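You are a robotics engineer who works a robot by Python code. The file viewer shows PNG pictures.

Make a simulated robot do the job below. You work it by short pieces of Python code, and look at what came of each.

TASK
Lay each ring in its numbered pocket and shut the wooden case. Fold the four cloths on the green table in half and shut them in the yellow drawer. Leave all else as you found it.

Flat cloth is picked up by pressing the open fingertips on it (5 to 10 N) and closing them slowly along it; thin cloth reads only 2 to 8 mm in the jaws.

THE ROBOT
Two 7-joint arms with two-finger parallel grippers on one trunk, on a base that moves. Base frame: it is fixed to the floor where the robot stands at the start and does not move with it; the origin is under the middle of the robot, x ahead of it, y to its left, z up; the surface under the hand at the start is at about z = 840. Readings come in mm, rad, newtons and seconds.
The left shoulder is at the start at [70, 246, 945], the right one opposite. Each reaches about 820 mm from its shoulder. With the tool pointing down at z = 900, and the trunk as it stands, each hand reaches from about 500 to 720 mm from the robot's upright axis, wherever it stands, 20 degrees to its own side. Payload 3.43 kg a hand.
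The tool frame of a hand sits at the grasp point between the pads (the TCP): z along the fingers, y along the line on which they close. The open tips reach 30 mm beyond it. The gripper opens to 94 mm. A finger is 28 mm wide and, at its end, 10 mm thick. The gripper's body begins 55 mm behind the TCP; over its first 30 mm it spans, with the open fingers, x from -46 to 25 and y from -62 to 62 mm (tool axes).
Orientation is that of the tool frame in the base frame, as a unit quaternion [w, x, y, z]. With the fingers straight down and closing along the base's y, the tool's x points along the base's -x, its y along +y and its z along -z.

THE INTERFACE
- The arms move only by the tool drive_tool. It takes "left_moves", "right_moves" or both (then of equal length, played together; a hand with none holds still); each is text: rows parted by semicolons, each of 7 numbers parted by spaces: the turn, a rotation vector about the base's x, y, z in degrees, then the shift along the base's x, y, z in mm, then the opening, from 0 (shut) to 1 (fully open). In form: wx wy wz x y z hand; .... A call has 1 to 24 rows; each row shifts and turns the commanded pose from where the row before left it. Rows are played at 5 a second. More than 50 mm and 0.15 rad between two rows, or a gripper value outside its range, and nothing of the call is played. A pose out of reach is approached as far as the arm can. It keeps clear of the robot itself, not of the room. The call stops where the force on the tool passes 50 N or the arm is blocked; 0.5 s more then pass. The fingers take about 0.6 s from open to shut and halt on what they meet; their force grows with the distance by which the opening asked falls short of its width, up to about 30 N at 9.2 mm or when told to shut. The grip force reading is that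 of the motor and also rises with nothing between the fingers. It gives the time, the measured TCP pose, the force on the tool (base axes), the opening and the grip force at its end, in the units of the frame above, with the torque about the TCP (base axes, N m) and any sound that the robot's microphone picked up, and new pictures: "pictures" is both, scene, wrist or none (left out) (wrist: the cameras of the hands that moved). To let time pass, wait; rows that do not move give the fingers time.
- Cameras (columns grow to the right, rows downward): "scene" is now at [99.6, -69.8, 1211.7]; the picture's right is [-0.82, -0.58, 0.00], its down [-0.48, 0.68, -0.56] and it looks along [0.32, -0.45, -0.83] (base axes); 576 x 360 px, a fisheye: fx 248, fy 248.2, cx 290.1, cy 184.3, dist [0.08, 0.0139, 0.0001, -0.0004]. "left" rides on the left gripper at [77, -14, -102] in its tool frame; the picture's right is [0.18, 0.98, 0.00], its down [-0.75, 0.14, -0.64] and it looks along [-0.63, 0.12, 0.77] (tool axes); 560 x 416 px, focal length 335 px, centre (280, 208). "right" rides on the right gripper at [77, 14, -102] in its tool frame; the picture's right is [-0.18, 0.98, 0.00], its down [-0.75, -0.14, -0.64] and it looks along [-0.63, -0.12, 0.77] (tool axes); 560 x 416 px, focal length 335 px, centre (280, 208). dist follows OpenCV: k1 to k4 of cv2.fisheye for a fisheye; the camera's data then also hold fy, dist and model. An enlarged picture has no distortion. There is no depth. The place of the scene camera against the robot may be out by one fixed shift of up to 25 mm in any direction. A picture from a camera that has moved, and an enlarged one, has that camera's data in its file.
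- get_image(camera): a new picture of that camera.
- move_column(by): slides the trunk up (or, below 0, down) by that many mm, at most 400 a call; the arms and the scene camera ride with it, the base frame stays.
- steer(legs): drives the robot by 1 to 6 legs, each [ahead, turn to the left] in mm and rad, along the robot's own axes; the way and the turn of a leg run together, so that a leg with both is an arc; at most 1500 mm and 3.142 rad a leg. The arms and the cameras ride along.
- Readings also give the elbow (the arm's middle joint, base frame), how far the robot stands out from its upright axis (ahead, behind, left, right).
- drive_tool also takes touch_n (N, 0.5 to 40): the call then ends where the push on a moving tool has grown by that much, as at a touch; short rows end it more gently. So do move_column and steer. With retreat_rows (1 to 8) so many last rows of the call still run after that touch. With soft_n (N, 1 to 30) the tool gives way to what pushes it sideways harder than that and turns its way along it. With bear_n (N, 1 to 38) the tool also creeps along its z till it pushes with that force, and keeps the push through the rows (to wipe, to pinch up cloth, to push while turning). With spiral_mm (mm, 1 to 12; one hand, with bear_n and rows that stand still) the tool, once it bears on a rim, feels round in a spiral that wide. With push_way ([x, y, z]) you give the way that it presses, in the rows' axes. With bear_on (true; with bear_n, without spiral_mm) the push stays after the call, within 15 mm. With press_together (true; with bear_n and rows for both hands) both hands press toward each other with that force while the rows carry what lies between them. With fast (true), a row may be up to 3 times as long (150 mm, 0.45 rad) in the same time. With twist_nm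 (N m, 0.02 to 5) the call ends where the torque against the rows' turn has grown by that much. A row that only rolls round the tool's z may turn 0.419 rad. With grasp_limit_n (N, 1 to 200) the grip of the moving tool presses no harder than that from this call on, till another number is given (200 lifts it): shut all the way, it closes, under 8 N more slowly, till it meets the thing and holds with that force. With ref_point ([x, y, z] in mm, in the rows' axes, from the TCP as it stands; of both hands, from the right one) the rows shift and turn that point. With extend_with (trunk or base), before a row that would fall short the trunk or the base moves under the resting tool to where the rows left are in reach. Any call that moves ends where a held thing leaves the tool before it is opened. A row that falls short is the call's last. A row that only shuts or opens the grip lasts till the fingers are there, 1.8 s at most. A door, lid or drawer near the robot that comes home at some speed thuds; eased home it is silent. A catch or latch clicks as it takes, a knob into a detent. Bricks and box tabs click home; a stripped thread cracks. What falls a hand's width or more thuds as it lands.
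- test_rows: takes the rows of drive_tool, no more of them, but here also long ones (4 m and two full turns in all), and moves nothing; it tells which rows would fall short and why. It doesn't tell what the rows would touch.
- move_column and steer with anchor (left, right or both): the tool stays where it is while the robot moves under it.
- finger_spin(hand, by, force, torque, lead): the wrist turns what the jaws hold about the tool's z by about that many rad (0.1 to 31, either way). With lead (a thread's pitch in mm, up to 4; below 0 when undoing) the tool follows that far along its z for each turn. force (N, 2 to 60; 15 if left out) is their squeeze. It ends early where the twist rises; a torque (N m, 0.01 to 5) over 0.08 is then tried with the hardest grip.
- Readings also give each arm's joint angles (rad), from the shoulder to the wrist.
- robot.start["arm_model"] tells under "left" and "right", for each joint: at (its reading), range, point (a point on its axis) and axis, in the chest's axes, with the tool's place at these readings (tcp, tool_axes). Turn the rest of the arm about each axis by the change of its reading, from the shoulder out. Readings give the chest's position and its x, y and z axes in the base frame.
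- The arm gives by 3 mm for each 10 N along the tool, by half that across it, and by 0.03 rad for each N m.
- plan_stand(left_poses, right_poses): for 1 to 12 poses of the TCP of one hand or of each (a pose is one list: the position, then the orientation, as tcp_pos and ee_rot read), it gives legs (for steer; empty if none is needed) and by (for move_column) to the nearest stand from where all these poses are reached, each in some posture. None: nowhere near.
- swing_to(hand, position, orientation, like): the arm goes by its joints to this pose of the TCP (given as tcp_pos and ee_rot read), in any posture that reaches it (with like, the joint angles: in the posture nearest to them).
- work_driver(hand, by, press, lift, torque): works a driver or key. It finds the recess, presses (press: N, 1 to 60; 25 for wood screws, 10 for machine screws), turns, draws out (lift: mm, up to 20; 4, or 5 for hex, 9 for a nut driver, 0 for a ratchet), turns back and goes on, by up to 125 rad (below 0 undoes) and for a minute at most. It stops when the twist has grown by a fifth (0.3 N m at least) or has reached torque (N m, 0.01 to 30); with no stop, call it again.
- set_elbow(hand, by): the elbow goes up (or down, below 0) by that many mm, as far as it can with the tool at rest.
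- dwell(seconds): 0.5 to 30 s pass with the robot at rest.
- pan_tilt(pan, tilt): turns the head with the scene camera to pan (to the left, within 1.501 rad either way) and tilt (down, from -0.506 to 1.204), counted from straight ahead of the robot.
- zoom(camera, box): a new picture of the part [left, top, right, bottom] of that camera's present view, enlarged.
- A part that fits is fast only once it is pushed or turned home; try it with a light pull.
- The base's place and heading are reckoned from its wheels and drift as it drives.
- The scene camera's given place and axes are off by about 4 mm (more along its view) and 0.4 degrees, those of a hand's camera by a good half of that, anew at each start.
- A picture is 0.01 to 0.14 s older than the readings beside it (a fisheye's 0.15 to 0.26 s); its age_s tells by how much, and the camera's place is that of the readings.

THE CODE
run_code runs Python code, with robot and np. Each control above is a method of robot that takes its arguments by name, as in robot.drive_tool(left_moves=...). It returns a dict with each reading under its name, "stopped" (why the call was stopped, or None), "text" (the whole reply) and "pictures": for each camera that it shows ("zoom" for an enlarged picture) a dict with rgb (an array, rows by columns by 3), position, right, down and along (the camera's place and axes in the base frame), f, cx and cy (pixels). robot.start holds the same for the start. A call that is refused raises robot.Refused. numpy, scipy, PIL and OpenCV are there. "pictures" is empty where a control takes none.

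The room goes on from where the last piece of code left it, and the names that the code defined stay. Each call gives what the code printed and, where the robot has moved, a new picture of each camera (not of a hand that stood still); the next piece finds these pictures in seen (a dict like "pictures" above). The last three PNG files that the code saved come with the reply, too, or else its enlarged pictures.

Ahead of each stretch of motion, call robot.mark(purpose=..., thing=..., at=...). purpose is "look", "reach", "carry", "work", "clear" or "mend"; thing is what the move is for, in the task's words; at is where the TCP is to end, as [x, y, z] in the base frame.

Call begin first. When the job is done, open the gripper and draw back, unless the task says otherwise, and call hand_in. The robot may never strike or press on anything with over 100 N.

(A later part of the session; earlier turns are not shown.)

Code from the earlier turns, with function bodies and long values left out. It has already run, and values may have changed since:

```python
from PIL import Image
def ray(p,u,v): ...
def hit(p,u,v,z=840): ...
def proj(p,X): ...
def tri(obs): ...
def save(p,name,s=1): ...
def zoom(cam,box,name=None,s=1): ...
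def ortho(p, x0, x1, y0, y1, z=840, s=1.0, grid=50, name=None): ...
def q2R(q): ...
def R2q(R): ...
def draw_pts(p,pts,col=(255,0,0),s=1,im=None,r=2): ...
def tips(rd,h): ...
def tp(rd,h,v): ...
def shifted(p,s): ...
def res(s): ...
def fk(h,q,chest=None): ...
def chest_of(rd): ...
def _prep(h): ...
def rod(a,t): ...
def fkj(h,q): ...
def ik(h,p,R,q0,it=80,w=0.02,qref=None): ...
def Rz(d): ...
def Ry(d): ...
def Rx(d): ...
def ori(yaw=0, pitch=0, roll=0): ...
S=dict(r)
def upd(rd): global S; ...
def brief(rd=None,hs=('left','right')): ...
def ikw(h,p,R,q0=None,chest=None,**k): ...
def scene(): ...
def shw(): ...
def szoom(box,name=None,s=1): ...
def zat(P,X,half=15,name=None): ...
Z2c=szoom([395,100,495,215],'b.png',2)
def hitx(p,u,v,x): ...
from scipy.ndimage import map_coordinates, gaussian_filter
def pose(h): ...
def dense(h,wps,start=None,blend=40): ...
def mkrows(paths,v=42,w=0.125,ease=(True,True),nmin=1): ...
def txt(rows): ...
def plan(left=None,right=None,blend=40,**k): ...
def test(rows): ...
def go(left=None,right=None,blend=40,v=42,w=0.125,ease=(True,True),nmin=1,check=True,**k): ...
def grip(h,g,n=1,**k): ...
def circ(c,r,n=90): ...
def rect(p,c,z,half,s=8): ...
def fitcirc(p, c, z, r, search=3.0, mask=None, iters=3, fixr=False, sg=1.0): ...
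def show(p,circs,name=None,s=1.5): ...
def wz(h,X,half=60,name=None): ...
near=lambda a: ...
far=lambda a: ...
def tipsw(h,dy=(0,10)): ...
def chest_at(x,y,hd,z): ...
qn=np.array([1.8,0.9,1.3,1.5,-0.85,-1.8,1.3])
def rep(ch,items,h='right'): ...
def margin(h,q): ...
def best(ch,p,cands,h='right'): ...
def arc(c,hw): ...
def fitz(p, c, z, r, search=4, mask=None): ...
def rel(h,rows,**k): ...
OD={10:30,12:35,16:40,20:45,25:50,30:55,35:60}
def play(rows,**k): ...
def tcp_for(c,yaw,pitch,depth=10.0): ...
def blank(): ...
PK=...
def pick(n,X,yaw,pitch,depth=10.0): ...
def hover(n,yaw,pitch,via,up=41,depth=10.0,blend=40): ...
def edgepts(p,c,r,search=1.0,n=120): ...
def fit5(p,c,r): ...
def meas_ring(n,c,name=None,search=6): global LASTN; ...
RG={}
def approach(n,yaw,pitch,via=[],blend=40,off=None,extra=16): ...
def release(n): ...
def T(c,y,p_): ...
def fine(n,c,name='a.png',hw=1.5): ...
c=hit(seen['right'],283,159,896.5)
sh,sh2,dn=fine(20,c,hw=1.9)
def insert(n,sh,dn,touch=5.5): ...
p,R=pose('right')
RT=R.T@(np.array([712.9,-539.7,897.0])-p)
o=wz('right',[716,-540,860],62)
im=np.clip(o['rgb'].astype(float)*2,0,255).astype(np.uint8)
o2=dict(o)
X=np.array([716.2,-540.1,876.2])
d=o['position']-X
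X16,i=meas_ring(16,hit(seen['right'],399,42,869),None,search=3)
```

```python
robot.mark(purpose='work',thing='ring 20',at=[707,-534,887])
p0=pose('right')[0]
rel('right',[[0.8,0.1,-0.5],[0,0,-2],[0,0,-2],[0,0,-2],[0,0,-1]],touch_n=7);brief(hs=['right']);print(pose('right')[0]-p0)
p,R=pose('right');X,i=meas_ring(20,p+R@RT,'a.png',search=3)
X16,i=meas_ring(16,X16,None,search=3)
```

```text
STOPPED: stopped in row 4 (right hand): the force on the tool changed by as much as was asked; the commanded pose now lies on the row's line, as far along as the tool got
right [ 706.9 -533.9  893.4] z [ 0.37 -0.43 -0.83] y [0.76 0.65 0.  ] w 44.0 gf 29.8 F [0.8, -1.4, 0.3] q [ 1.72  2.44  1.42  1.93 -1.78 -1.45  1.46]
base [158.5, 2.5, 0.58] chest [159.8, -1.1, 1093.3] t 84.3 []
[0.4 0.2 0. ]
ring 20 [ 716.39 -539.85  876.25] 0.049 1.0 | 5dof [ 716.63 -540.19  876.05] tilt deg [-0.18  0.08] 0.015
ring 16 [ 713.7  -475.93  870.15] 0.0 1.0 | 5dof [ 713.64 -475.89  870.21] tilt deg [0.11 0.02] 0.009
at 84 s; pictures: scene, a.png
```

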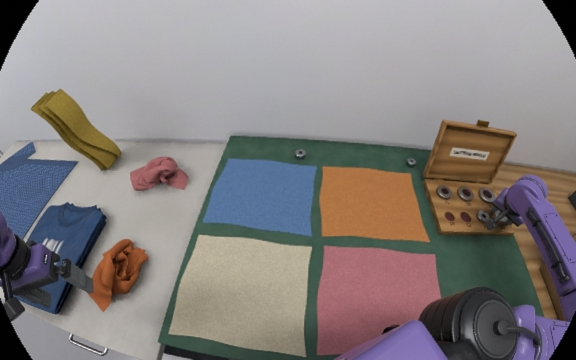

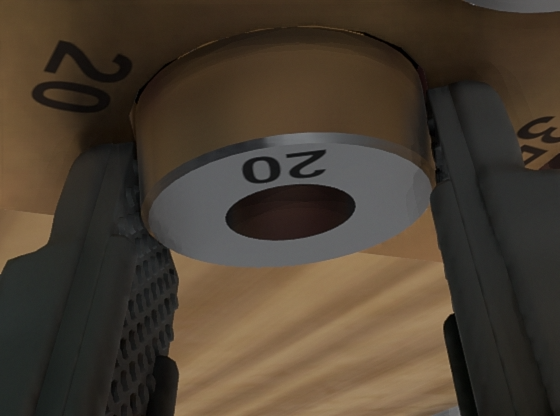

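```python
P8=scene();zz=zat(P8,[712,-535,870],14);o2=dict(zz);o2['rgb']=np.clip(zz['rgb'].astype(float)*1.6,0,255).astype(np.uint8);save(o2,'a.png',2)
o=wz('right',[716,-540,860],85);o2=dict(o);o2['rgb']=np.clip(o['rgb'].astype(float)*2.2,0,255).astype(np.uint8)
Image.fromarray(draw_pts(o2,tipsw('right',(0,)),s=2,r=3)).save('b.png')
print(o['position'],S['right_ft_torque'],[x for x in tipsw('right',(0,))])
```

```text
[ 641.3 -432.6  935.1] [0.03, -0.02, -0.03] [array([ 708.65, -569.81,  876.45]), array([ 705.  , -565.54,  884.72]), array([ 742.1 , -541.23,  876.46]), array([ 738.45, -536.95,  884.73]), array([ 701.13, -561.01,  868.58]), array([ 697.48, -556.74,  876.86]), array([ 734.58, -532.42,  868.59]), array([ 730.93, -528.15,  876.86]), array([ 693.61, -552.21,  860.72]), array([ 689.96, -547.93,  868.99]), array([ 727.06, -523.62,  860.72]), array([ 723.4 , -519.35,  868.99])]
at 84 s; pictures: a.png, b.png
```

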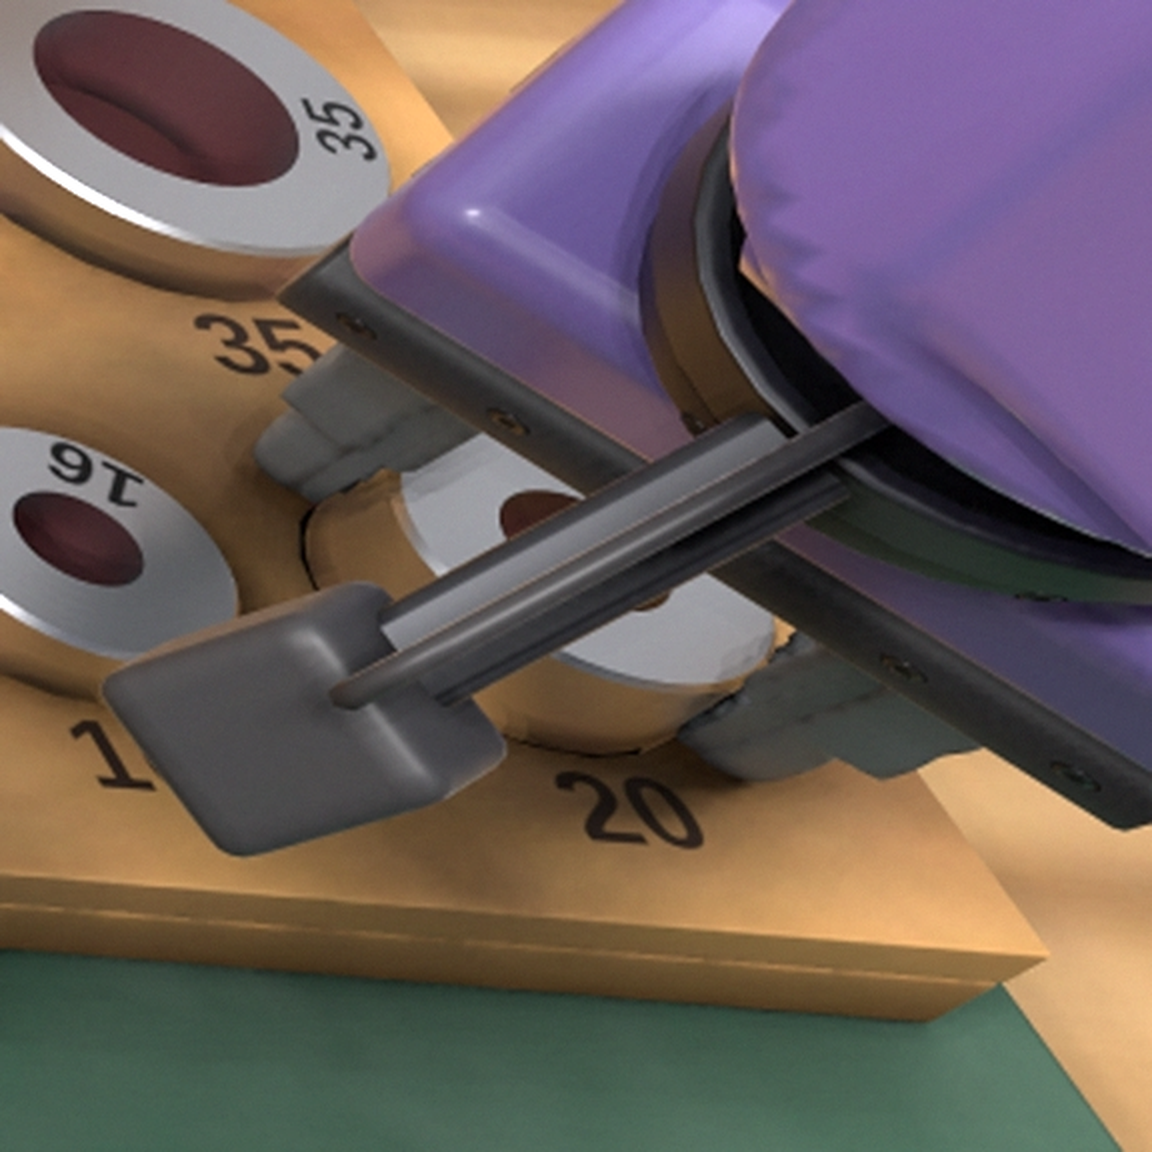

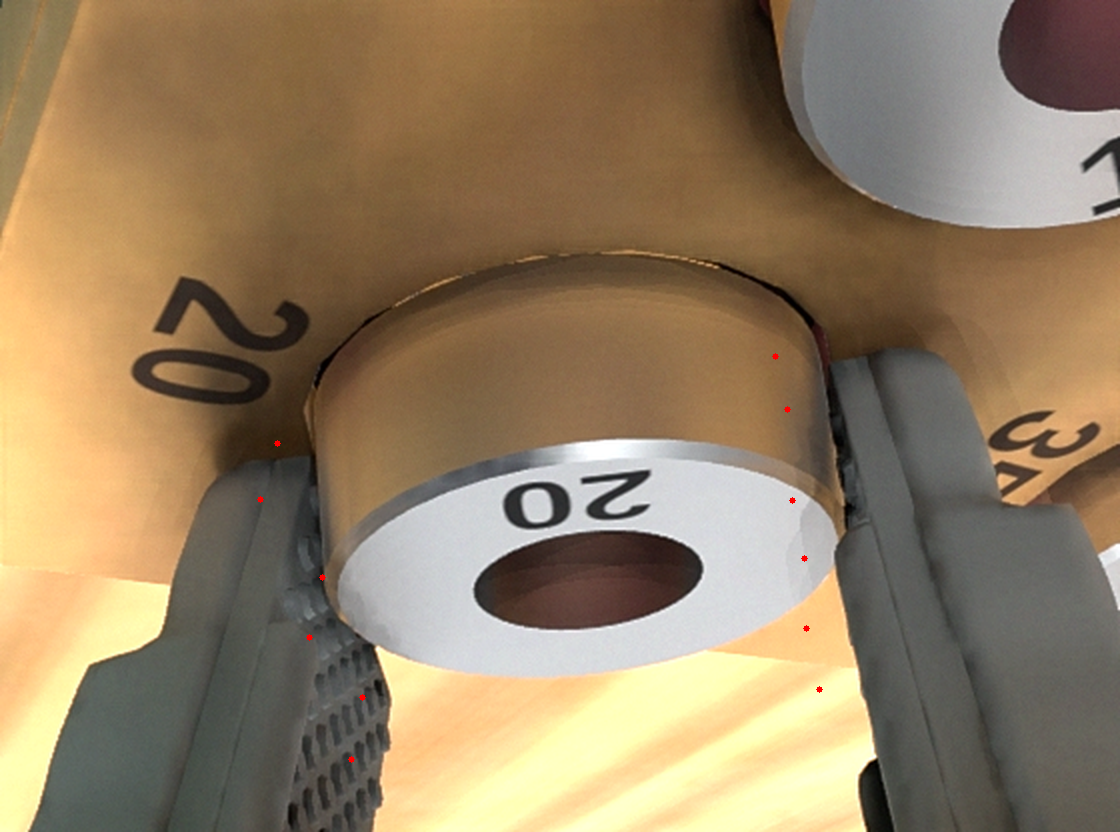

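```python
p=release(20)
X,i=meas_ring(20,[716.6,-540.2,870.3],'a.png',search=3)
X16,i=meas_ring(16,X16,None,search=3)
```

```text
ring 20 [ 716.05 -540.42  868.54] 0.049 1.0 | 5dof [ 715.67 -539.85  868.89] tilt deg [ 0.33 -0.15] 0.016
ring 16 [ 712.85 -475.69  868.94] 0.005 1.0 | 5dof [ 712.59 -475.53  869.18] tilt deg [ 0.3  -0.13] 0.008
at 85 s; pictures: scene, right, a.png
```

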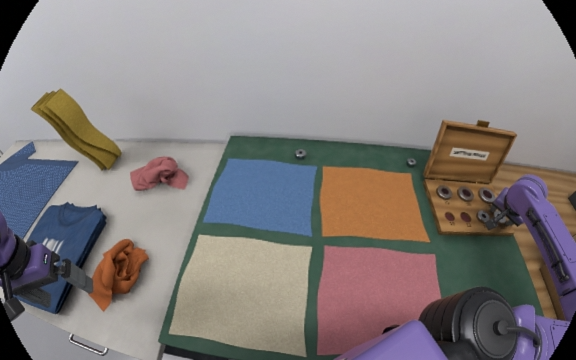

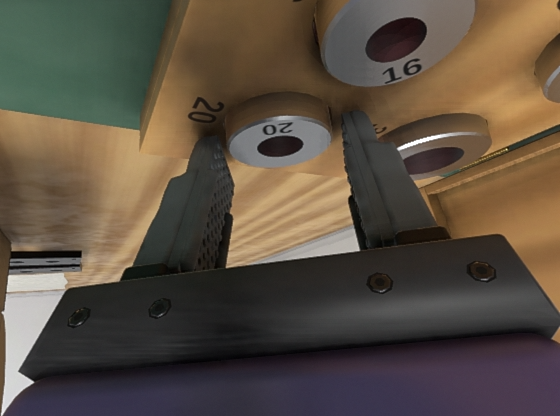

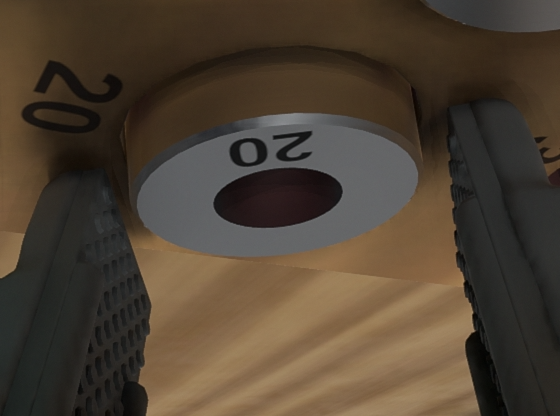

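```python
PK[12]=[710.3,-415.3,856];PK[10]=[708.5,-359.5,856]
X=approach(12,22,14,[(p+[-5,5,48],None,0.55),([765,-150,955],ori(0,18),0.55)],blend=50)
pick(12,X,22,14,depth=9)
X1,i=meas_ring(12,X,'b.png',search=3);p,R=pose('right');RT=R.T@(X1-p);print(RT)
hover(12,-5,14,[(p+[-10,-8,55],None,0),([730,-300,945],ori(0,14),0)],blend=70,depth=9,up=39)
p,R=pose('right');sh,sh2,dn=fine(12,p+R@RT,hw=1.5)
```

```text
right [909.   85.8 908.4] z [ 0.22  0.09 -0.97] y [-0.37  0.93 -0.  ] w 51.3 gf 0.0 F [-0.8, 0.9, 0.4] q [ 1.52  0.74  1.66  1.09 -1.25 -1.68  1.07]
base [158.5, 2.5, 0.58] chest [160.0, -0.9, 1093.7] t 89.6 []
ring 12 [908.89  87.78 856.06] 0.0 1.0 | 5dof [909.07  87.83 855.81] tilt deg [-0.22  0.07] 0.009
right [909.4  84.2 880.5] z [ 0.23  0.09 -0.97] y [-0.38  0.93 -0.01] w 33.4 gf 30.0 F [-0.2, 0.3, 0.7] q [ 1.48  0.74  1.64  1.1  -1.29 -1.6   1.04]
base [158.5, 2.5, 0.58] chest [159.9, -1.0, 1093.7] t 91.7 []
ring 12 [910.76  87.09 856.  ] 0.001 1.0 | 5dof [910.8   87.1  855.95] tilt deg [-0.09  0.11] 0.009
[ 3.66  2.29 24.38]
right [ 708.8 -414.2  917. ] z [ 0.25 -0.01 -0.97] y [0.09 1.   0.01] w 33.4 gf 30.0 F [-0.3, 0.8, -1.0] q [ 1.66  2.35  1.57  1.98 -1.16 -1.69  0.82]
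base [158.5, 2.5, 0.58] chest [160.0, -1.2, 1093.8] t 95.5 []
ring 12 [ 710.41 -414.14  893.67] 0.014 1.0 | 5dof [ 710.61 -414.17  893.47] tilt deg [-0.34 -0.48] 0.007
pocket [ 710.64 -415.45   18.5 ] 0.07 1.0 shift [-0.06 -1.42] | free z [ 710.37 -415.39  857.29] 0.05 1.0 shift [-0.33 -1.36] down 24.182169671120164
at 95 s; pictures: scene, right, b.png, a.png
```

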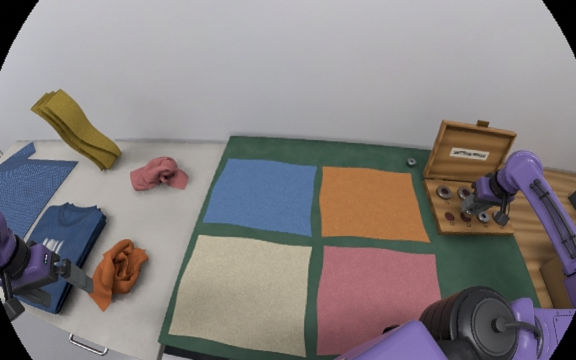

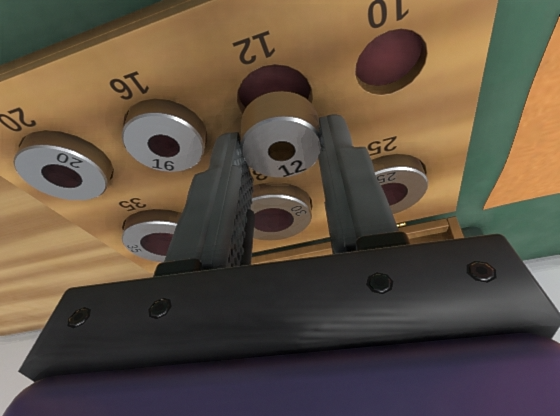

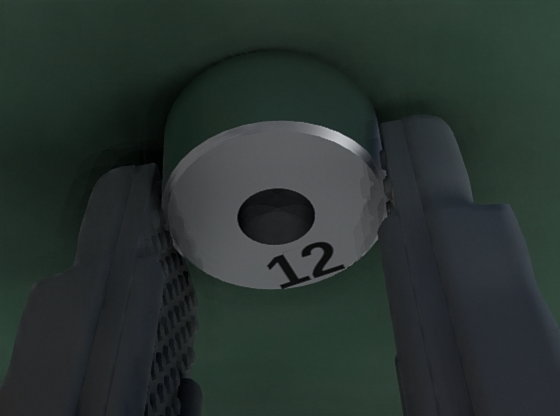

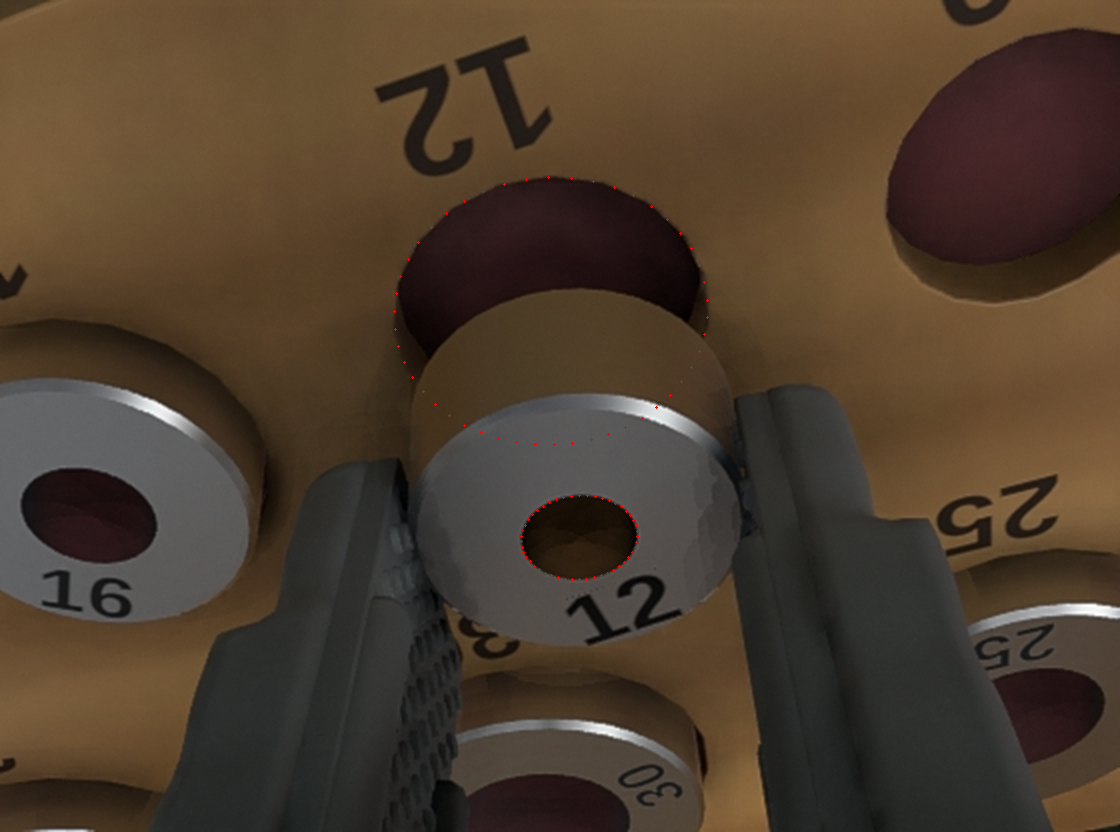

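```python
X=insert(12,sh2,dn)
P9=scene()
zz=zat(P9,[922,-285,853],15);f,e,i=fitcirc(zz,[921,-284],853,14.5,search=6,iters=6,fixr=True);f,e,i=fitcirc(zz,f,853,5,search=2.5,iters=3);print(f,e,i)
show(zz,[((f[0],f[1],853),5)],'b.png',s=1.5)
ZL9=szoom([400,105,520,200],'c.png',2)
```

```text
STOPPED: stopped in row 7 (right hand): the force on the tool changed by as much as was asked; the commanded pose now lies on the row's line, as far along as the tool got
right [ 707.4 -416.2  891.8] z [ 0.25 -0.02 -0.97] y [0.09 1.   0.  ] w 33.4 gf 30.0 F [-0.7, 0.3, 0.8] q [ 1.68  2.35  1.49  1.98 -1.23 -1.62  0.79]
base [158.5, 2.5, 0.58] chest [160.1, 0.1, 1091.2] t 98.0 []
moved [ -1.4  -2.  -25.2] wanted [-0.33 -1.36] -24.182169671120164
ring 12 [ 709.44 -415.42  868.16] 0.001 1.0 | 5dof [ 709.7  -415.47  867.89] tilt deg [-0.24 -0.02] 0.008
[ 925.73 -283.3     4.9 ] 0.04968792377586784 1.0
at 98 s; pictures: scene, right, a.png, b.png, c.png
```

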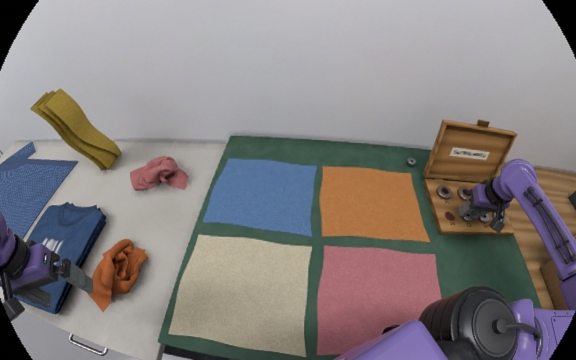

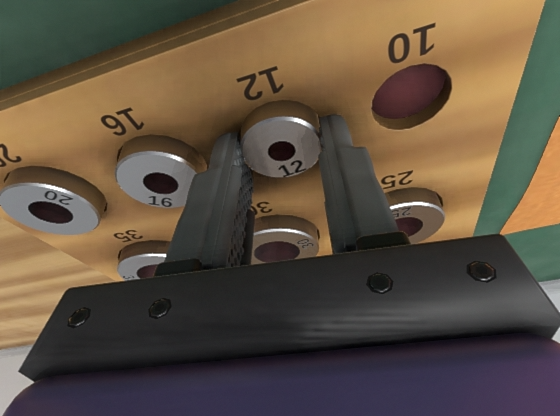

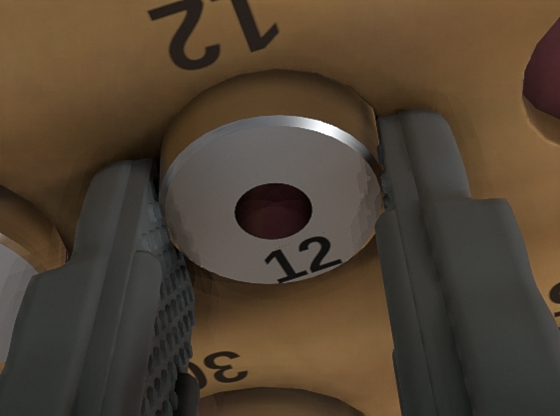

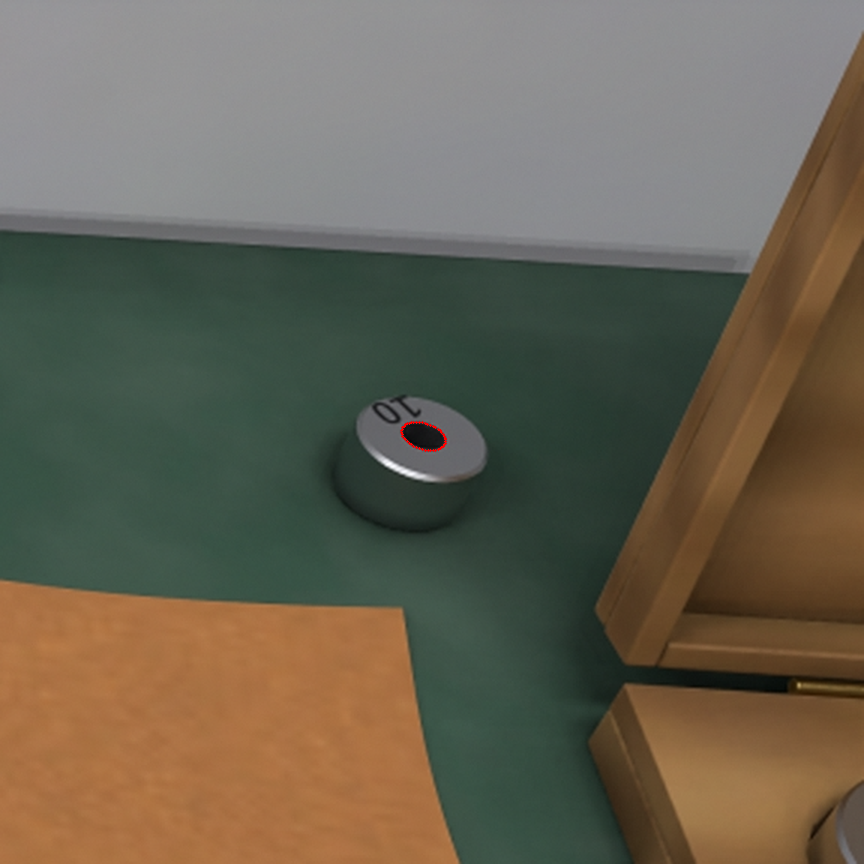

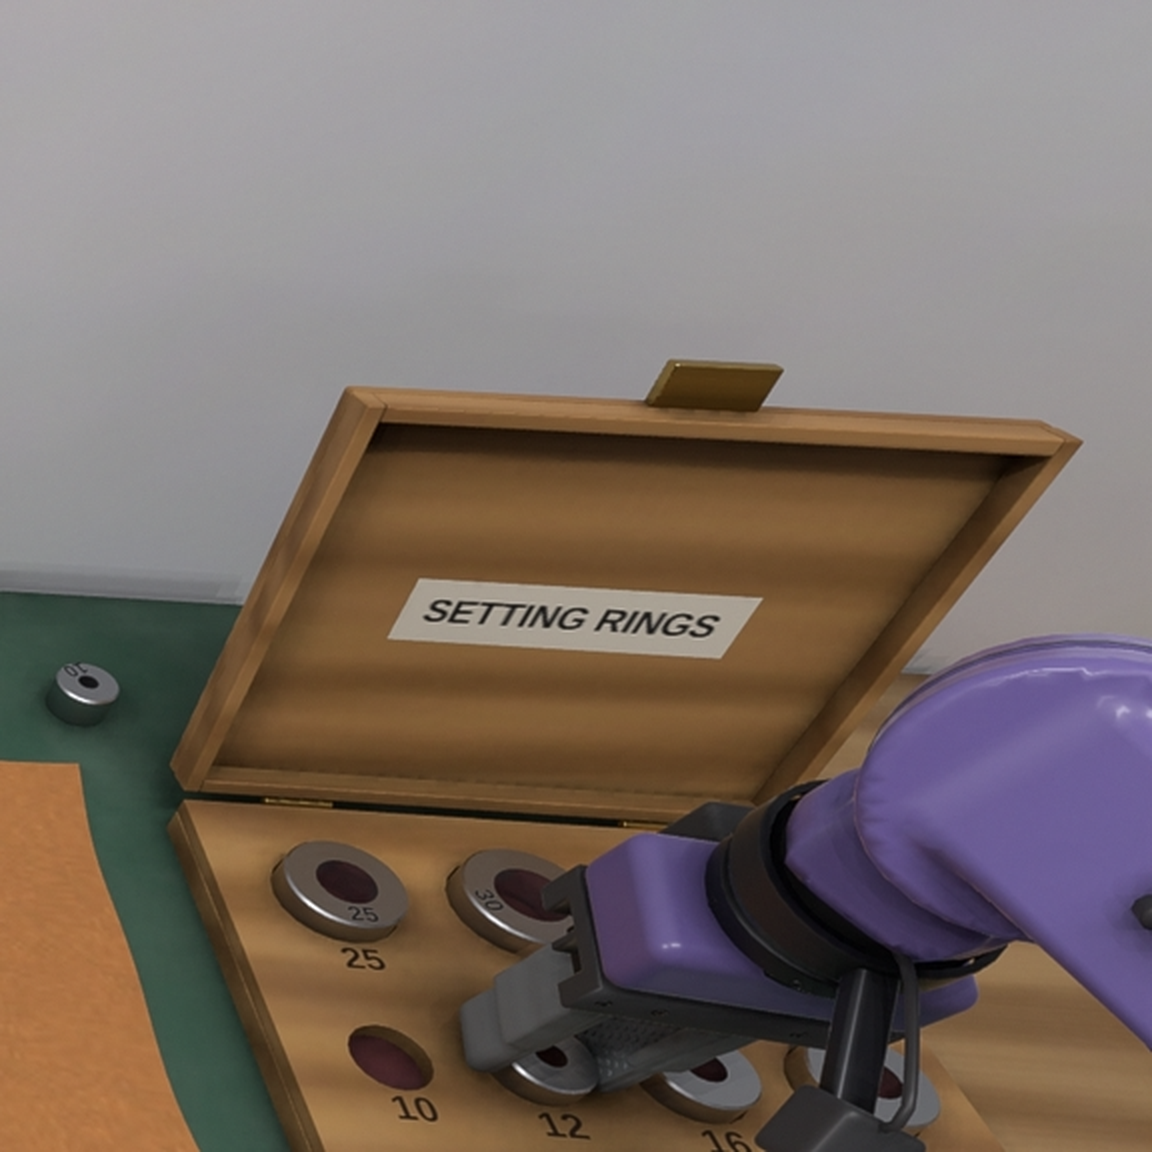

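```python
dW=np.array([1,-2,6.5])  # scene frame -> true frame here (z of the case top 853 -> 859.5)
BL=hit(zz,625/1.5,684/1.5,853);print('BL',BL)
cy=np.radians(2.0);ex=np.array([np.cos(cy),np.sin(cy),0]);ey=np.array([-np.sin(cy),np.cos(cy),0])
def hitp(p,u,v,P_,n_):
    d=ray(p,u,v);o=p['position'];return o+d*((P_-o)@n_)/(d@n_)
for n_,pp,uv in(('lid bottom inner',zz,(628/1.5,664/1.5)),('lid bottom outer',zz,(596/1.5,610/1.5)),('lid top',ZL9,(349/2,387/2)),('lid top inner',ZL9,(361/2,404/2))):
    print(n_,hitp(pp,*uv,BL,ey))
c0=[hit(Z2c,u/2,v/2,853) for u,v in((190,975),(949,1012),(687,657),(50,638))];print(np.array(c0),np.linalg.norm(c0[0]-c0[3]),np.linalg.norm(c0[0]-c0[1]))
def boxpts(lo,hi,st=5):
    g=[np.linspace(a,b,max(2,int((b-a)/st)+1)) for a,b in zip(lo,hi)];return np.stack(np.meshgrid(*g),-1).reshape(-1,3)
def hand_pts(w):
    return np.vstack([boxpts([-14,w/2,10],[14,w/2+10,30]),boxpts([-14,-w/2-10,10],[14,-w/2,30]),boxpts([-14,w/2,-55],[14,w/2+16,10]),boxpts([-14,-w/2-16,-55],[14,-w/2,10]),
      boxpts([-25,-55,-110],[25,55,-55]),boxpts([-46,-42,-110],[-25,42,-55]),boxpts([-40,-40,-150],[40,40,-110],8),boxpts([-52,-52,-240],[52,52,-150],8),boxpts([55,-8,-125],[100,36,-85],8)])
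def lid_dist(Pw,ang=103):
    H=BL+dW+ex*4;a=np.radians(ang);u=-ex*np.cos(a)+np.array([0,0,np.sin(a)]);n_=ex*np.sin(a)+np.array([0,0,np.cos(a)])
    L=np.stack([(Pw-H)@u,(Pw-H)@ey,(Pw-H)@n_],1);lo=np.array([0,-268,-2]);hi=np.array([198,0,22])
    return np.linalg.norm(np.maximum(np.maximum(lo-L,L-hi),0),axis=1).min()
RG[10]=np.array([927,-285.5,856])
for y in(-60,-70,-80,-90):
    for p_ in(20,25,30,35):
        t,R=tcp_for(RG[10],y,p_,9);Pw=hand_pts(46)@R.T+t
        q,e,pts=ikw('right',t,R,q0=qn,it=40)
        print(y,p_,round(lid_dist(Pw),1),round(lid_dist(Pw+[0,0,30]),1),'maxx',Pw[:,0].max().round(),q,round(e,1),'forearm',round(lid_dist(np.linspace(pts[3],pts[5],30))))
```

```text
BL [ 847.32 -311.31  853.  ]
lid bottom inner [ 850.27 -311.21  856.44]
lid bottom outer [ 870.5  -310.51  852.96]
lid top [ 902.59 -309.38 1040.05]
lid top inner [ 889.76 -309.83 1040.46]
[[ 655.65 -327.82  853.  ]
 [ 664.74 -592.1   853.  ]
 [ 859.54 -587.01  853.  ]
 [ 845.49 -320.27  853.  ]] 189.98627994565007 264.4300547745183
-60 20 0.0 0.0 maxx 974.0 [ 1.89  1.34  1.07  1.25 -1.29 -1.68  2.07] 0.0 forearm 81
-60 25 0.0 0.0 maxx 971.0 [ 1.89  1.35  1.06  1.31 -1.38 -1.69  2.15] 0.0 forearm 96
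-60 30 0.7 0.7 maxx 967.0 [ 1.89  1.35  1.04  1.36 -1.46 -1.71  2.23] 0.0 forearm 111
-60 35 8.7 6.9 maxx 963.0 [ 1.88  1.34  1.03  1.41 -1.54 -1.74  2.31] 0.0 forearm 125
-70 20 0.0 0.0 maxx 978.0 [ 1.9   1.29  1.03  1.18 -1.22 -1.73  2.24] 0.0 forearm 83
-70 25 0.0 0.0 maxx 975.0 [ 1.9   1.28  1.01  1.23 -1.29 -1.75  2.31] 0.0 forearm 97
-70 30 7.4 7.1 maxx 973.0 [ 1.9   1.27  0.99  1.27 -1.36 -1.77  2.39] 0.0 forearm 112
-70 35 13.3 8.1 maxx 970.0 [ 1.9   1.25  0.96  1.3  -1.42 -1.81  2.46] 0.0 forearm 126
-80 20 0.0 0.0 maxx 980.0 [ 1.91  1.23  0.97  1.1  -1.13 -1.77  2.4 ] 0.0 forearm 84
-80 25 5.7 5.7 maxx 979.0 [ 1.92  1.21  0.94  1.13 -1.19 -1.79  2.46] 0.0 forearm 98
-80 30 14.1 10.7 maxx 977.0 [ 1.92  1.18  0.91  1.15 -1.23 -1.82  2.53] 0.0 forearm 113
-80 35 15.9 13.2 maxx 976.0 [ 1.92  1.15  0.88  1.17 -1.27 -1.85  2.59] 0.0 forearm 126
-90 20 5.4 5.3 maxx 981.0 [ 1.92  1.16  0.9   1.01 -1.03 -1.79  2.54] 0.0 forearm 85
-90 25 12.8 12.4 maxx 981.0 [ 1.93  1.12  0.86  1.02 -1.06 -1.82  2.59] 0.0 forearm 98
-90 30 18.6 12.6 maxx 981.0 [ 1.92  1.08  0.82  1.02 -1.08 -1.85  2.64] 0.0 forearm 113
-90 35 18.7 13.0 maxx 981.0 [ 1.92  1.03  0.77  1.02 -1.09 -1.87  2.69] 0.0 forearm 127
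at 98 s; pictures: none, as the robot has not moved
```

```python
p=release(12)
t,R=tcp_for(RG[10],-82,33,9)
via=[(p+[-3,0,48],None,0.48),([770,-230,950],ori(-35,22),0.48),([895,-195,935],R,0.48)]
off=np.array([-4,26,24])
Xp,Rs,g=dense('right',via+[(t+off,R,0.48)],blend=50)
hp=hand_pts(46)
print(min(lid_dist(hp@Rs[i].as_matrix().T+Xp[i]) for i in range(0,len(Xp),5)))
X=approach(10,-82,33,via,blend=50,off=off,extra=15)
```

```text
31.266381696512088
right [ 919.3 -250.3  904.1] z [ 0.08 -0.54 -0.84] y [0.99 0.14 0.  ] w 45.3 gf 0.1 F [0.2, 0.4, 0.0] q [ 1.4   1.18  1.73  1.18 -1.36 -2.23  2.75]
base [158.5, 2.5, 0.58] chest [161.7, -0.0, 1093.8] t 102.4 []
ring 10 [ 925.21 -281.25  856.26] 0.311 0.7083333333333334 | 5dof [ 925.3  -282.58  855.44] tilt deg [1.78 0.58] 0.373
Traceback (most recent call last):
  File "code45", line 9, in <module>
    X=approach(10,-82,33,via,blend=50,off=off,extra=15)
  File "code27", line 8, in approach
    X,i=meas_ring(n,RG[n],'b.png');assert i>0.9 and np.linalg.norm(X-RG[n])<8
                                          ^^^^^^^^^^^^^^^^^^^^^^^^^^^^^^^^^^^
AssertionError
at 102 s; pictures: scene, right, b.png
```

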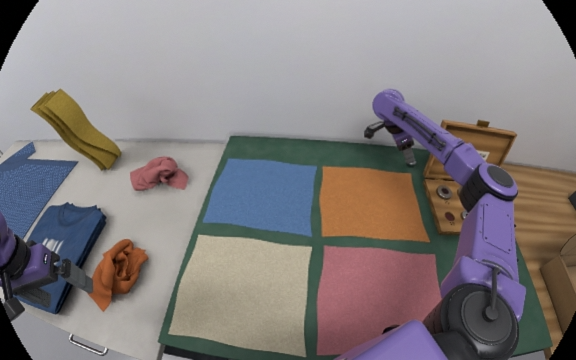

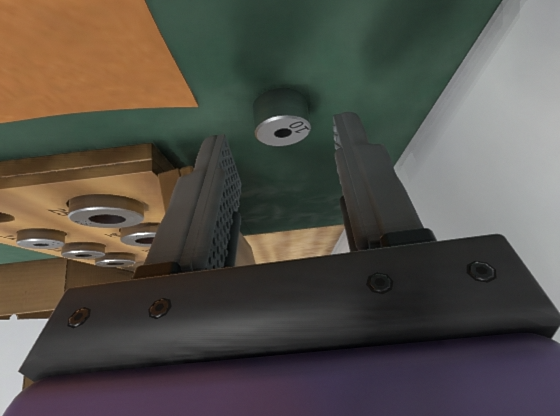

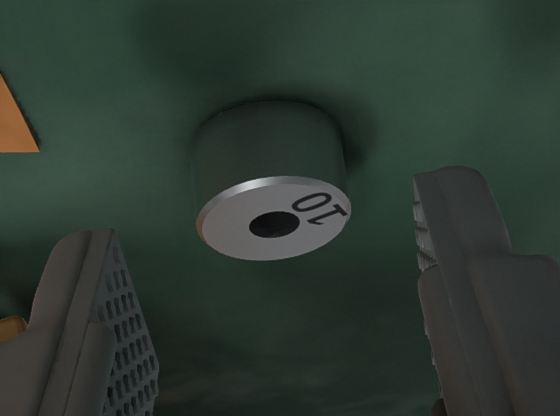

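```python
c=hit(seen['right'],284,132.5,856.3);print(c)
X,i=meas_ring(10,c,None,search=2);assert i>0.95
t,R=tcp_for(X,-82,33,9.5);print(t,lid_dist(hand_pts(44)@R.T+t))
pick(10,X,-82,33,depth=9.5)
X1,i=meas_ring(10,X,'b.png',search=2);p,R=pose('right');RT=R.T@(X1-p);print(RT)
assert i>0.95
robot.mark(purpose='carry',thing='ring 10',at=[800,-90,950])
go(right=[(p+[-5,45,35],None,0),([800,-90,950],ori(10,33),0)],blend=30);brief(hs=['right'])
```

```text
[ 926.41 -290.29  856.3 ]
ring 10 [ 925.87 -292.46  855.25] 0.01 1.0 | 5dof [ 925.82 -291.6   855.75] tilt deg [ 0.12 -0.35] 0.013
[ 923.1  -282.3   879.04] 11.353945819687079
right [ 923.1 -283.7  877.9] z [ 0.08 -0.54 -0.84] y [ 0.99  0.14 -0.  ] w 28.9 gf 30.2 F [-0.9, 0.0, 0.9] q [ 1.36  1.22  1.7   1.14 -1.44 -2.08  2.63]
base [158.5, 2.5, 0.58] chest [161.7, -0.1, 1093.8] t 104.4 []
ring 10 [ 926.22 -289.87  856.72] 0.003 1.0 | 5dof [ 926.2  -289.34  856.99] tilt deg [ 0.23 -0.23] 0.014
[ 6.31  2.29 20.82]
right [800.6 -88.9 951.4] z [ 0.54  0.09 -0.84] y [-0.17  0.99 -0.01] w 28.9 gf 30.2 F [-0.6, 0.4, -0.6] q [ 1.47  1.6   1.73  2.16 -1.57 -1.55  1.48]
base [158.5, 2.5, 0.58] chest [159.9, -0.8, 1092.1] t 108.3 []
at 108 s; pictures: scene, right, b.png
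```

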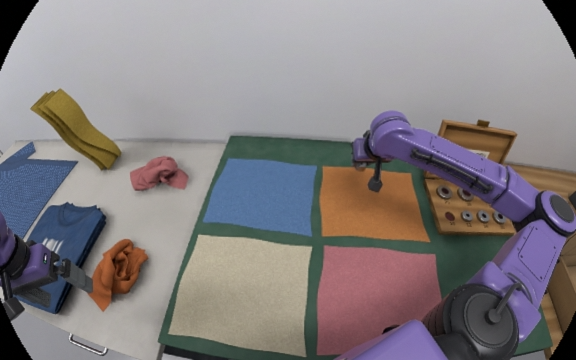

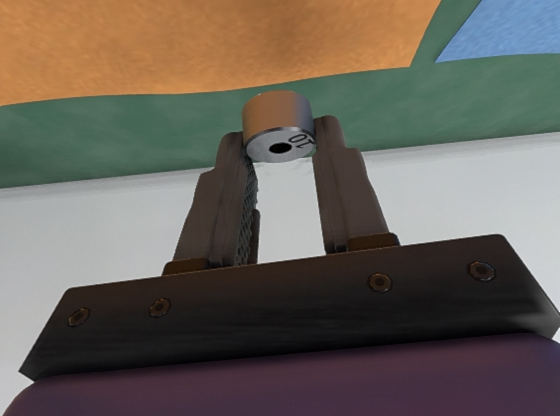

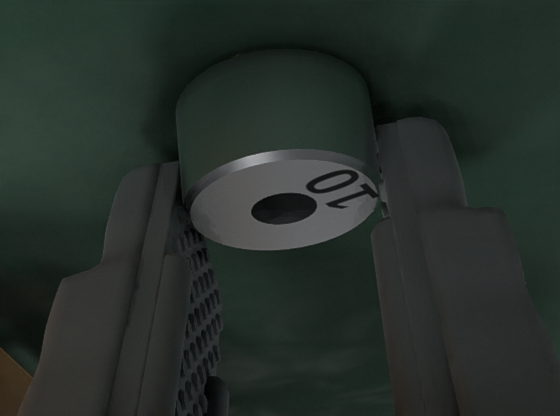

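```python
robot.mark(purpose='carry',thing='ring 10',at=[700,-358,893])
upd(robot.steer(legs=[[0,np.radians(2.2)-S['robot x, y, heading'][2]]]))
brief();P10=scene()
pw=robot.get_image(camera='right')['pictures']['right'];save(pw,'a.png',2)
print(proj(pw,PK[10]))
```

```text
left [ 550.3  311.2 1009.9] z [-0. -0. -1.] y [-0.03  1.    0.  ] w 94.0 gf 0.0 F [0.7, 0.3, -0.7] q [ 2.22  1.32  1.22  2.15 -0.55 -2.13  1.55]
right [ 659.5 -411.7  950.2] z [ 0.51 -0.2  -0.84] y [ 0.37  0.93 -0.  ] w 28.9 gf 30.3 F [1.1, 0.2, -0.8] q [ 1.47  1.6   1.73  2.15 -1.57 -1.55  1.48]
base [160.3, -1.2, 0.031] chest [159.8, -1.2, 1092.1] t 110.6 []
[397.61  17.7 ]
at 111 s; pictures: scene, right, left, a.png
```

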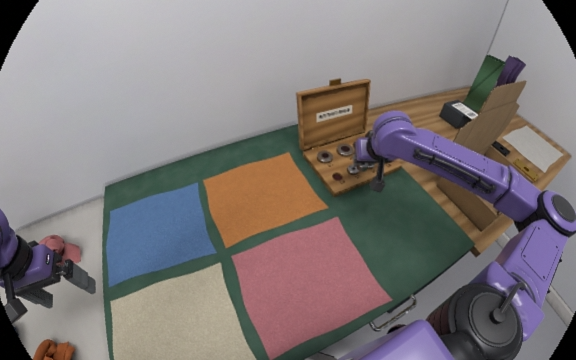

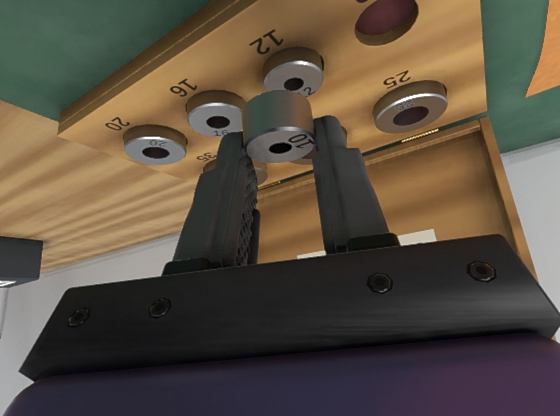

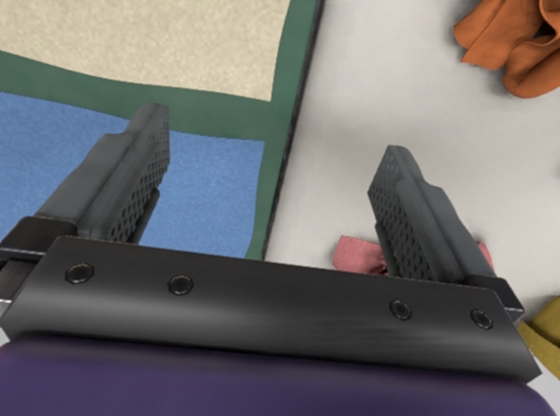

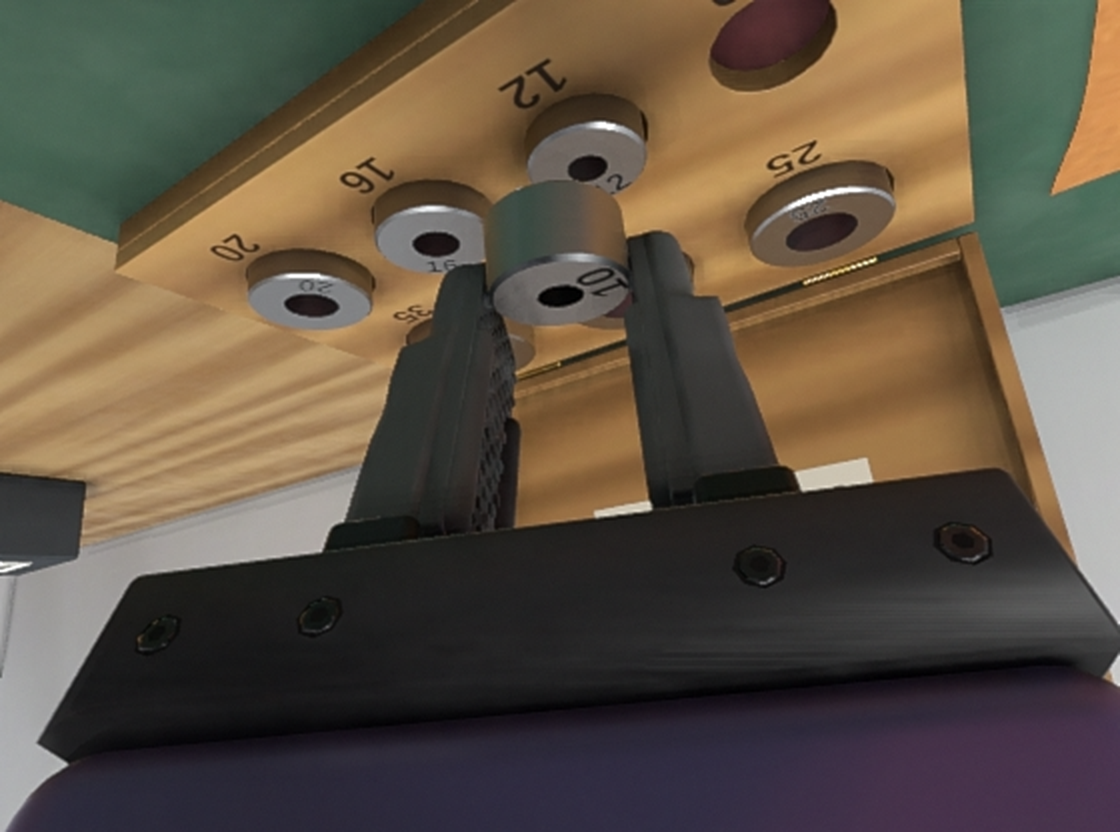

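```python
X12,i=meas_ring(12,hit(pw,294,84,869.5),None,search=2)
c=hit(pw,386,16,857);print(c,X12+[-1.7,55.8,-12])
PK[10]=[c[0],c[1],856]
hover(10,-8,33,[],depth=10,up=38)
p,R=pose('right');sh,sh2,dn=fine(10,p+R@RT,hw=2.1)
X12,i=meas_ring(12,X12,None,search=2)
```

```text
ring 12 [ 707.84 -422.03  867.31] 0.006 1.0 | 5dof [ 707.17 -421.73  867.85] tilt deg [ 0.38 -0.09] 0.015
[ 702.68 -364.28  857.  ] [ 705.47 -365.93  855.85]
right [ 692.3 -365.5  917.3] z [ 0.54 -0.08 -0.84] y [0.14 0.99 0.  ] w 28.9 gf 29.9 F [-0.3, 0.0, -1.5] q [ 1.44  1.47  1.66  2.09 -1.66 -1.36  1.27]
base [160.3, -1.2, 0.031] chest [159.8, -0.8, 1092.1] t 111.8 []
ring 10 [ 699.51 -365.14  893.58] 0.0 1.0 | 5dof [ 699.55 -365.15  893.56] tilt deg [-0.01  0.01] 0.015
pocket [ 706.08 -365.8    16.  ] 0.08 0.9875 shift [ 6.52 -0.65] | free z [ 706.31 -365.83  856.61] 0.08 0.967391304347826 shift [ 6.75 -0.68] down 24.950296060754226
ring 12 [ 707.24 -422.26  867.21] 0.001 1.0 | 5dof [ 706.86 -422.    867.48] tilt deg [ 0.19 -0.08] 0.015
at 112 s; pictures: scene, right, a.png
```

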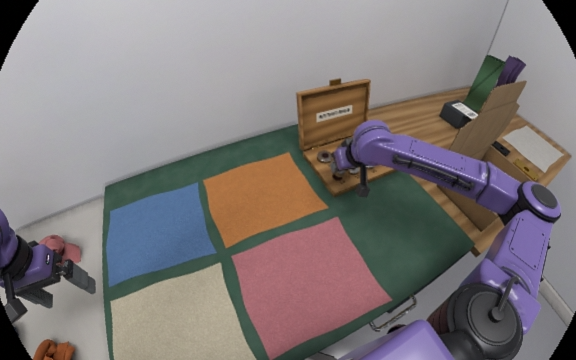

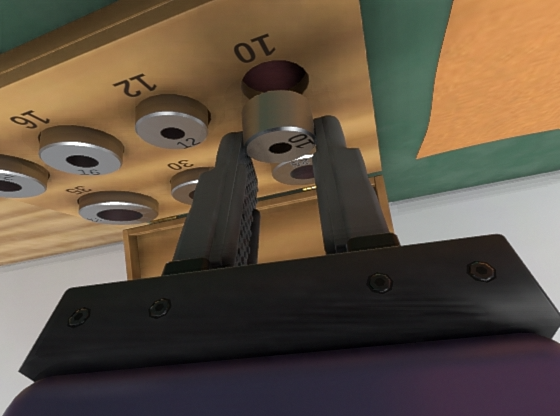

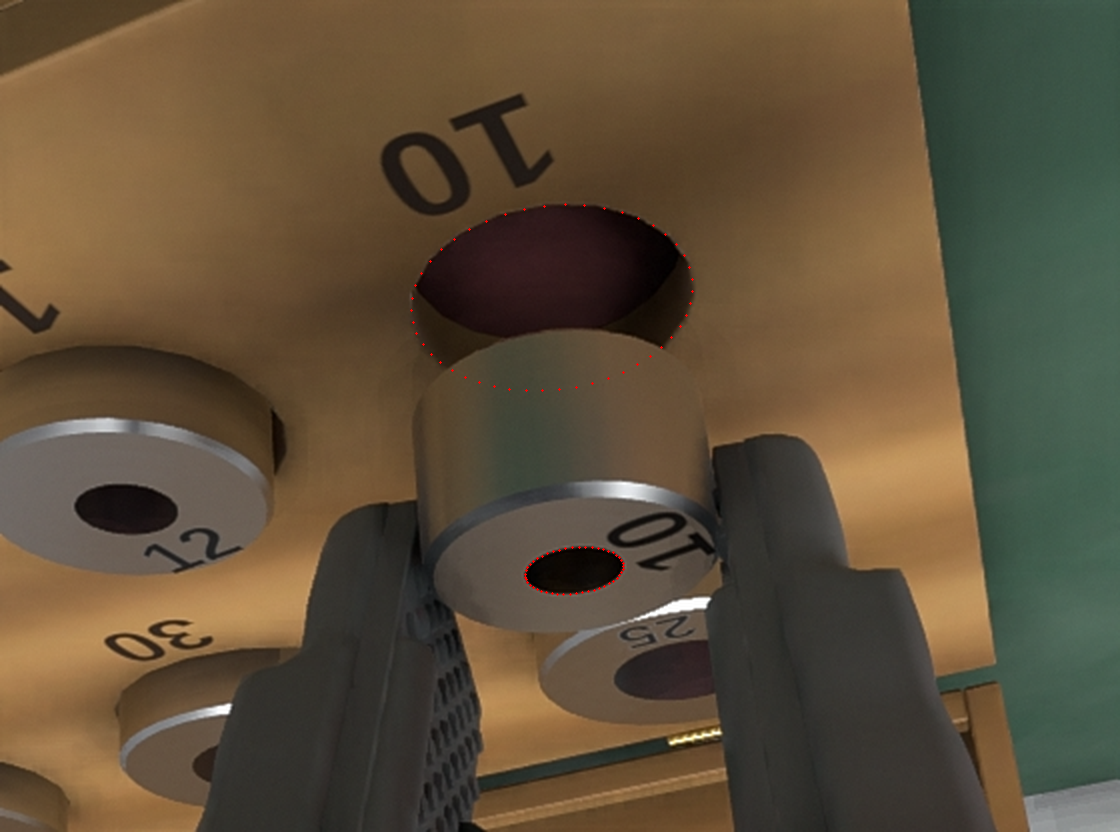

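```python
Xr=np.array([699.5,-365.15,893.57])
o=wz('right',Xr-[0,0,8],50)
d=o['position']-Xr;a0=np.arctan2(d[1],d[0])
im=show(o,[(Xr,5),(Xr,14),(Xr-[0,0,1],15),(Xr-[0,0,19],15)],'a.png',s=2.4)
```

```text
at 112 s; pictures: a.png
```

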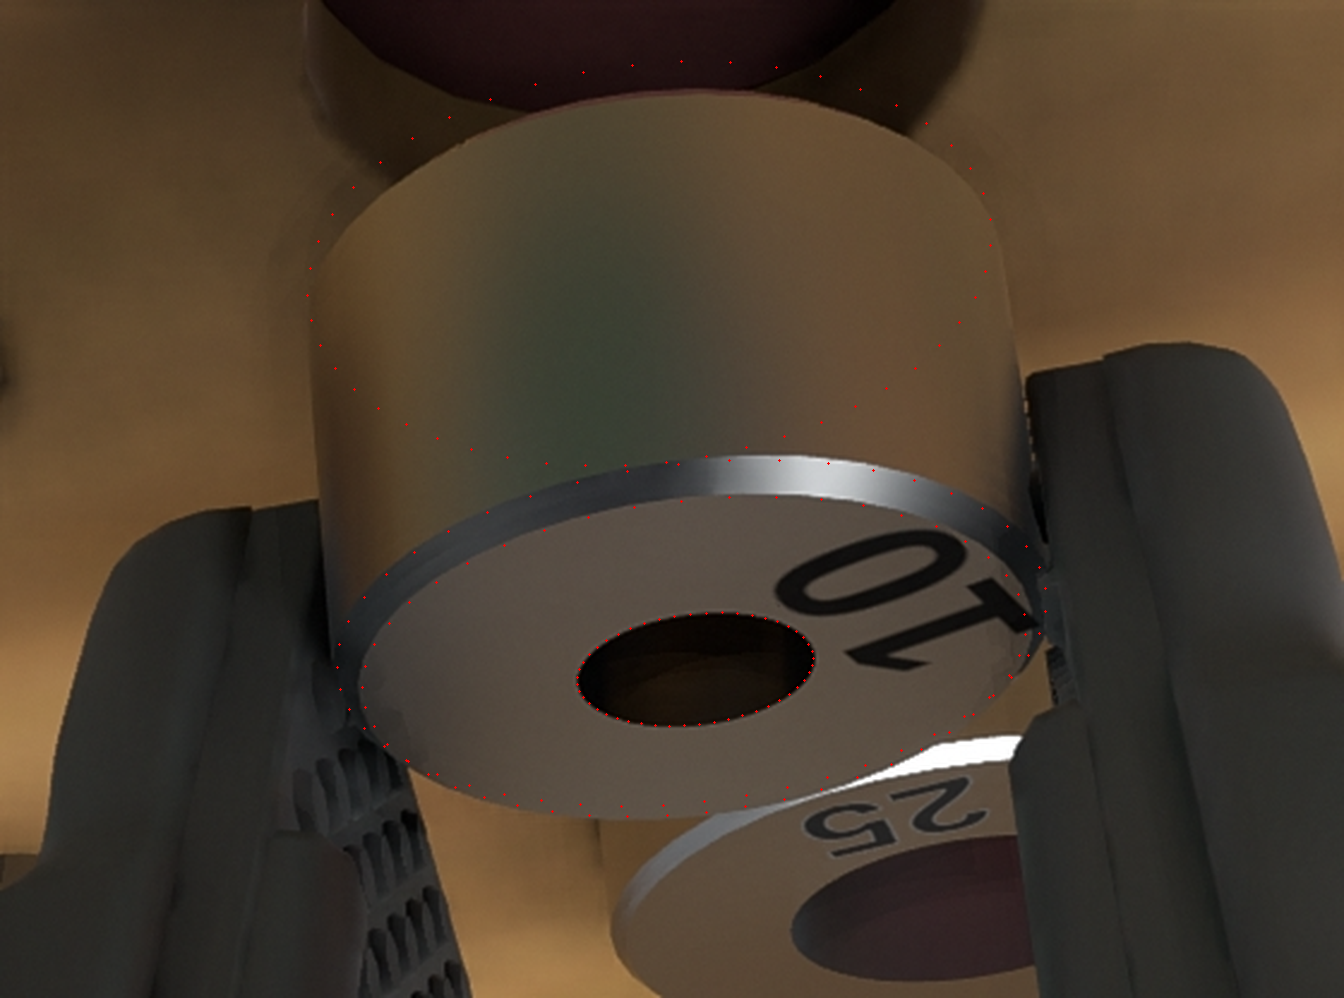

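```python
im=gaussian_filter(o['rgb'].astype(float),(1.5,0.7,0))
def edge_u(v,u0):
    us=np.arange(u0-6,u0+6,0.1);val=np.stack([map_coordinates(im[...,k],[np.full_like(us,v),us],order=3) for k in range(3)],-1)
    return us[np.linalg.norm(np.gradient(val,axis=0),axis=1).argmax()]
def az(u,v):
    d=ray(o,u,v);return np.arctan2(d[1],d[0])
Ls=[az(edge_u(v/2.4,u/2.4),v/2.4) for u,v in((310,330),(311,370),(313,410),(316,450),(318,480))]
Rs_=[az(edge_u(v/2.4,u/2.4),v/2.4) for u,v in((1003,270),(1008,300),(1013,330),(1018,360))]
print(np.degrees(Ls),np.degrees(Rs_))
a=(np.median(Ls)+np.median(Rs_))/2;hh=abs(np.median(Ls)-np.median(Rs_))/2
C=o['position'][:2]+15/np.sin(hh)*np.array([np.cos(a),np.sin(a)]);print(C,Xr)
```

```text
[-20.86 -20.91 -20.92 -20.93 -20.93] [-7.16 -7.16 -7.16 -7.18]
[ 697.46 -364.58] [ 699.5  -365.15  893.57]
at 112 s; pictures: none, as the robot has not moved
```

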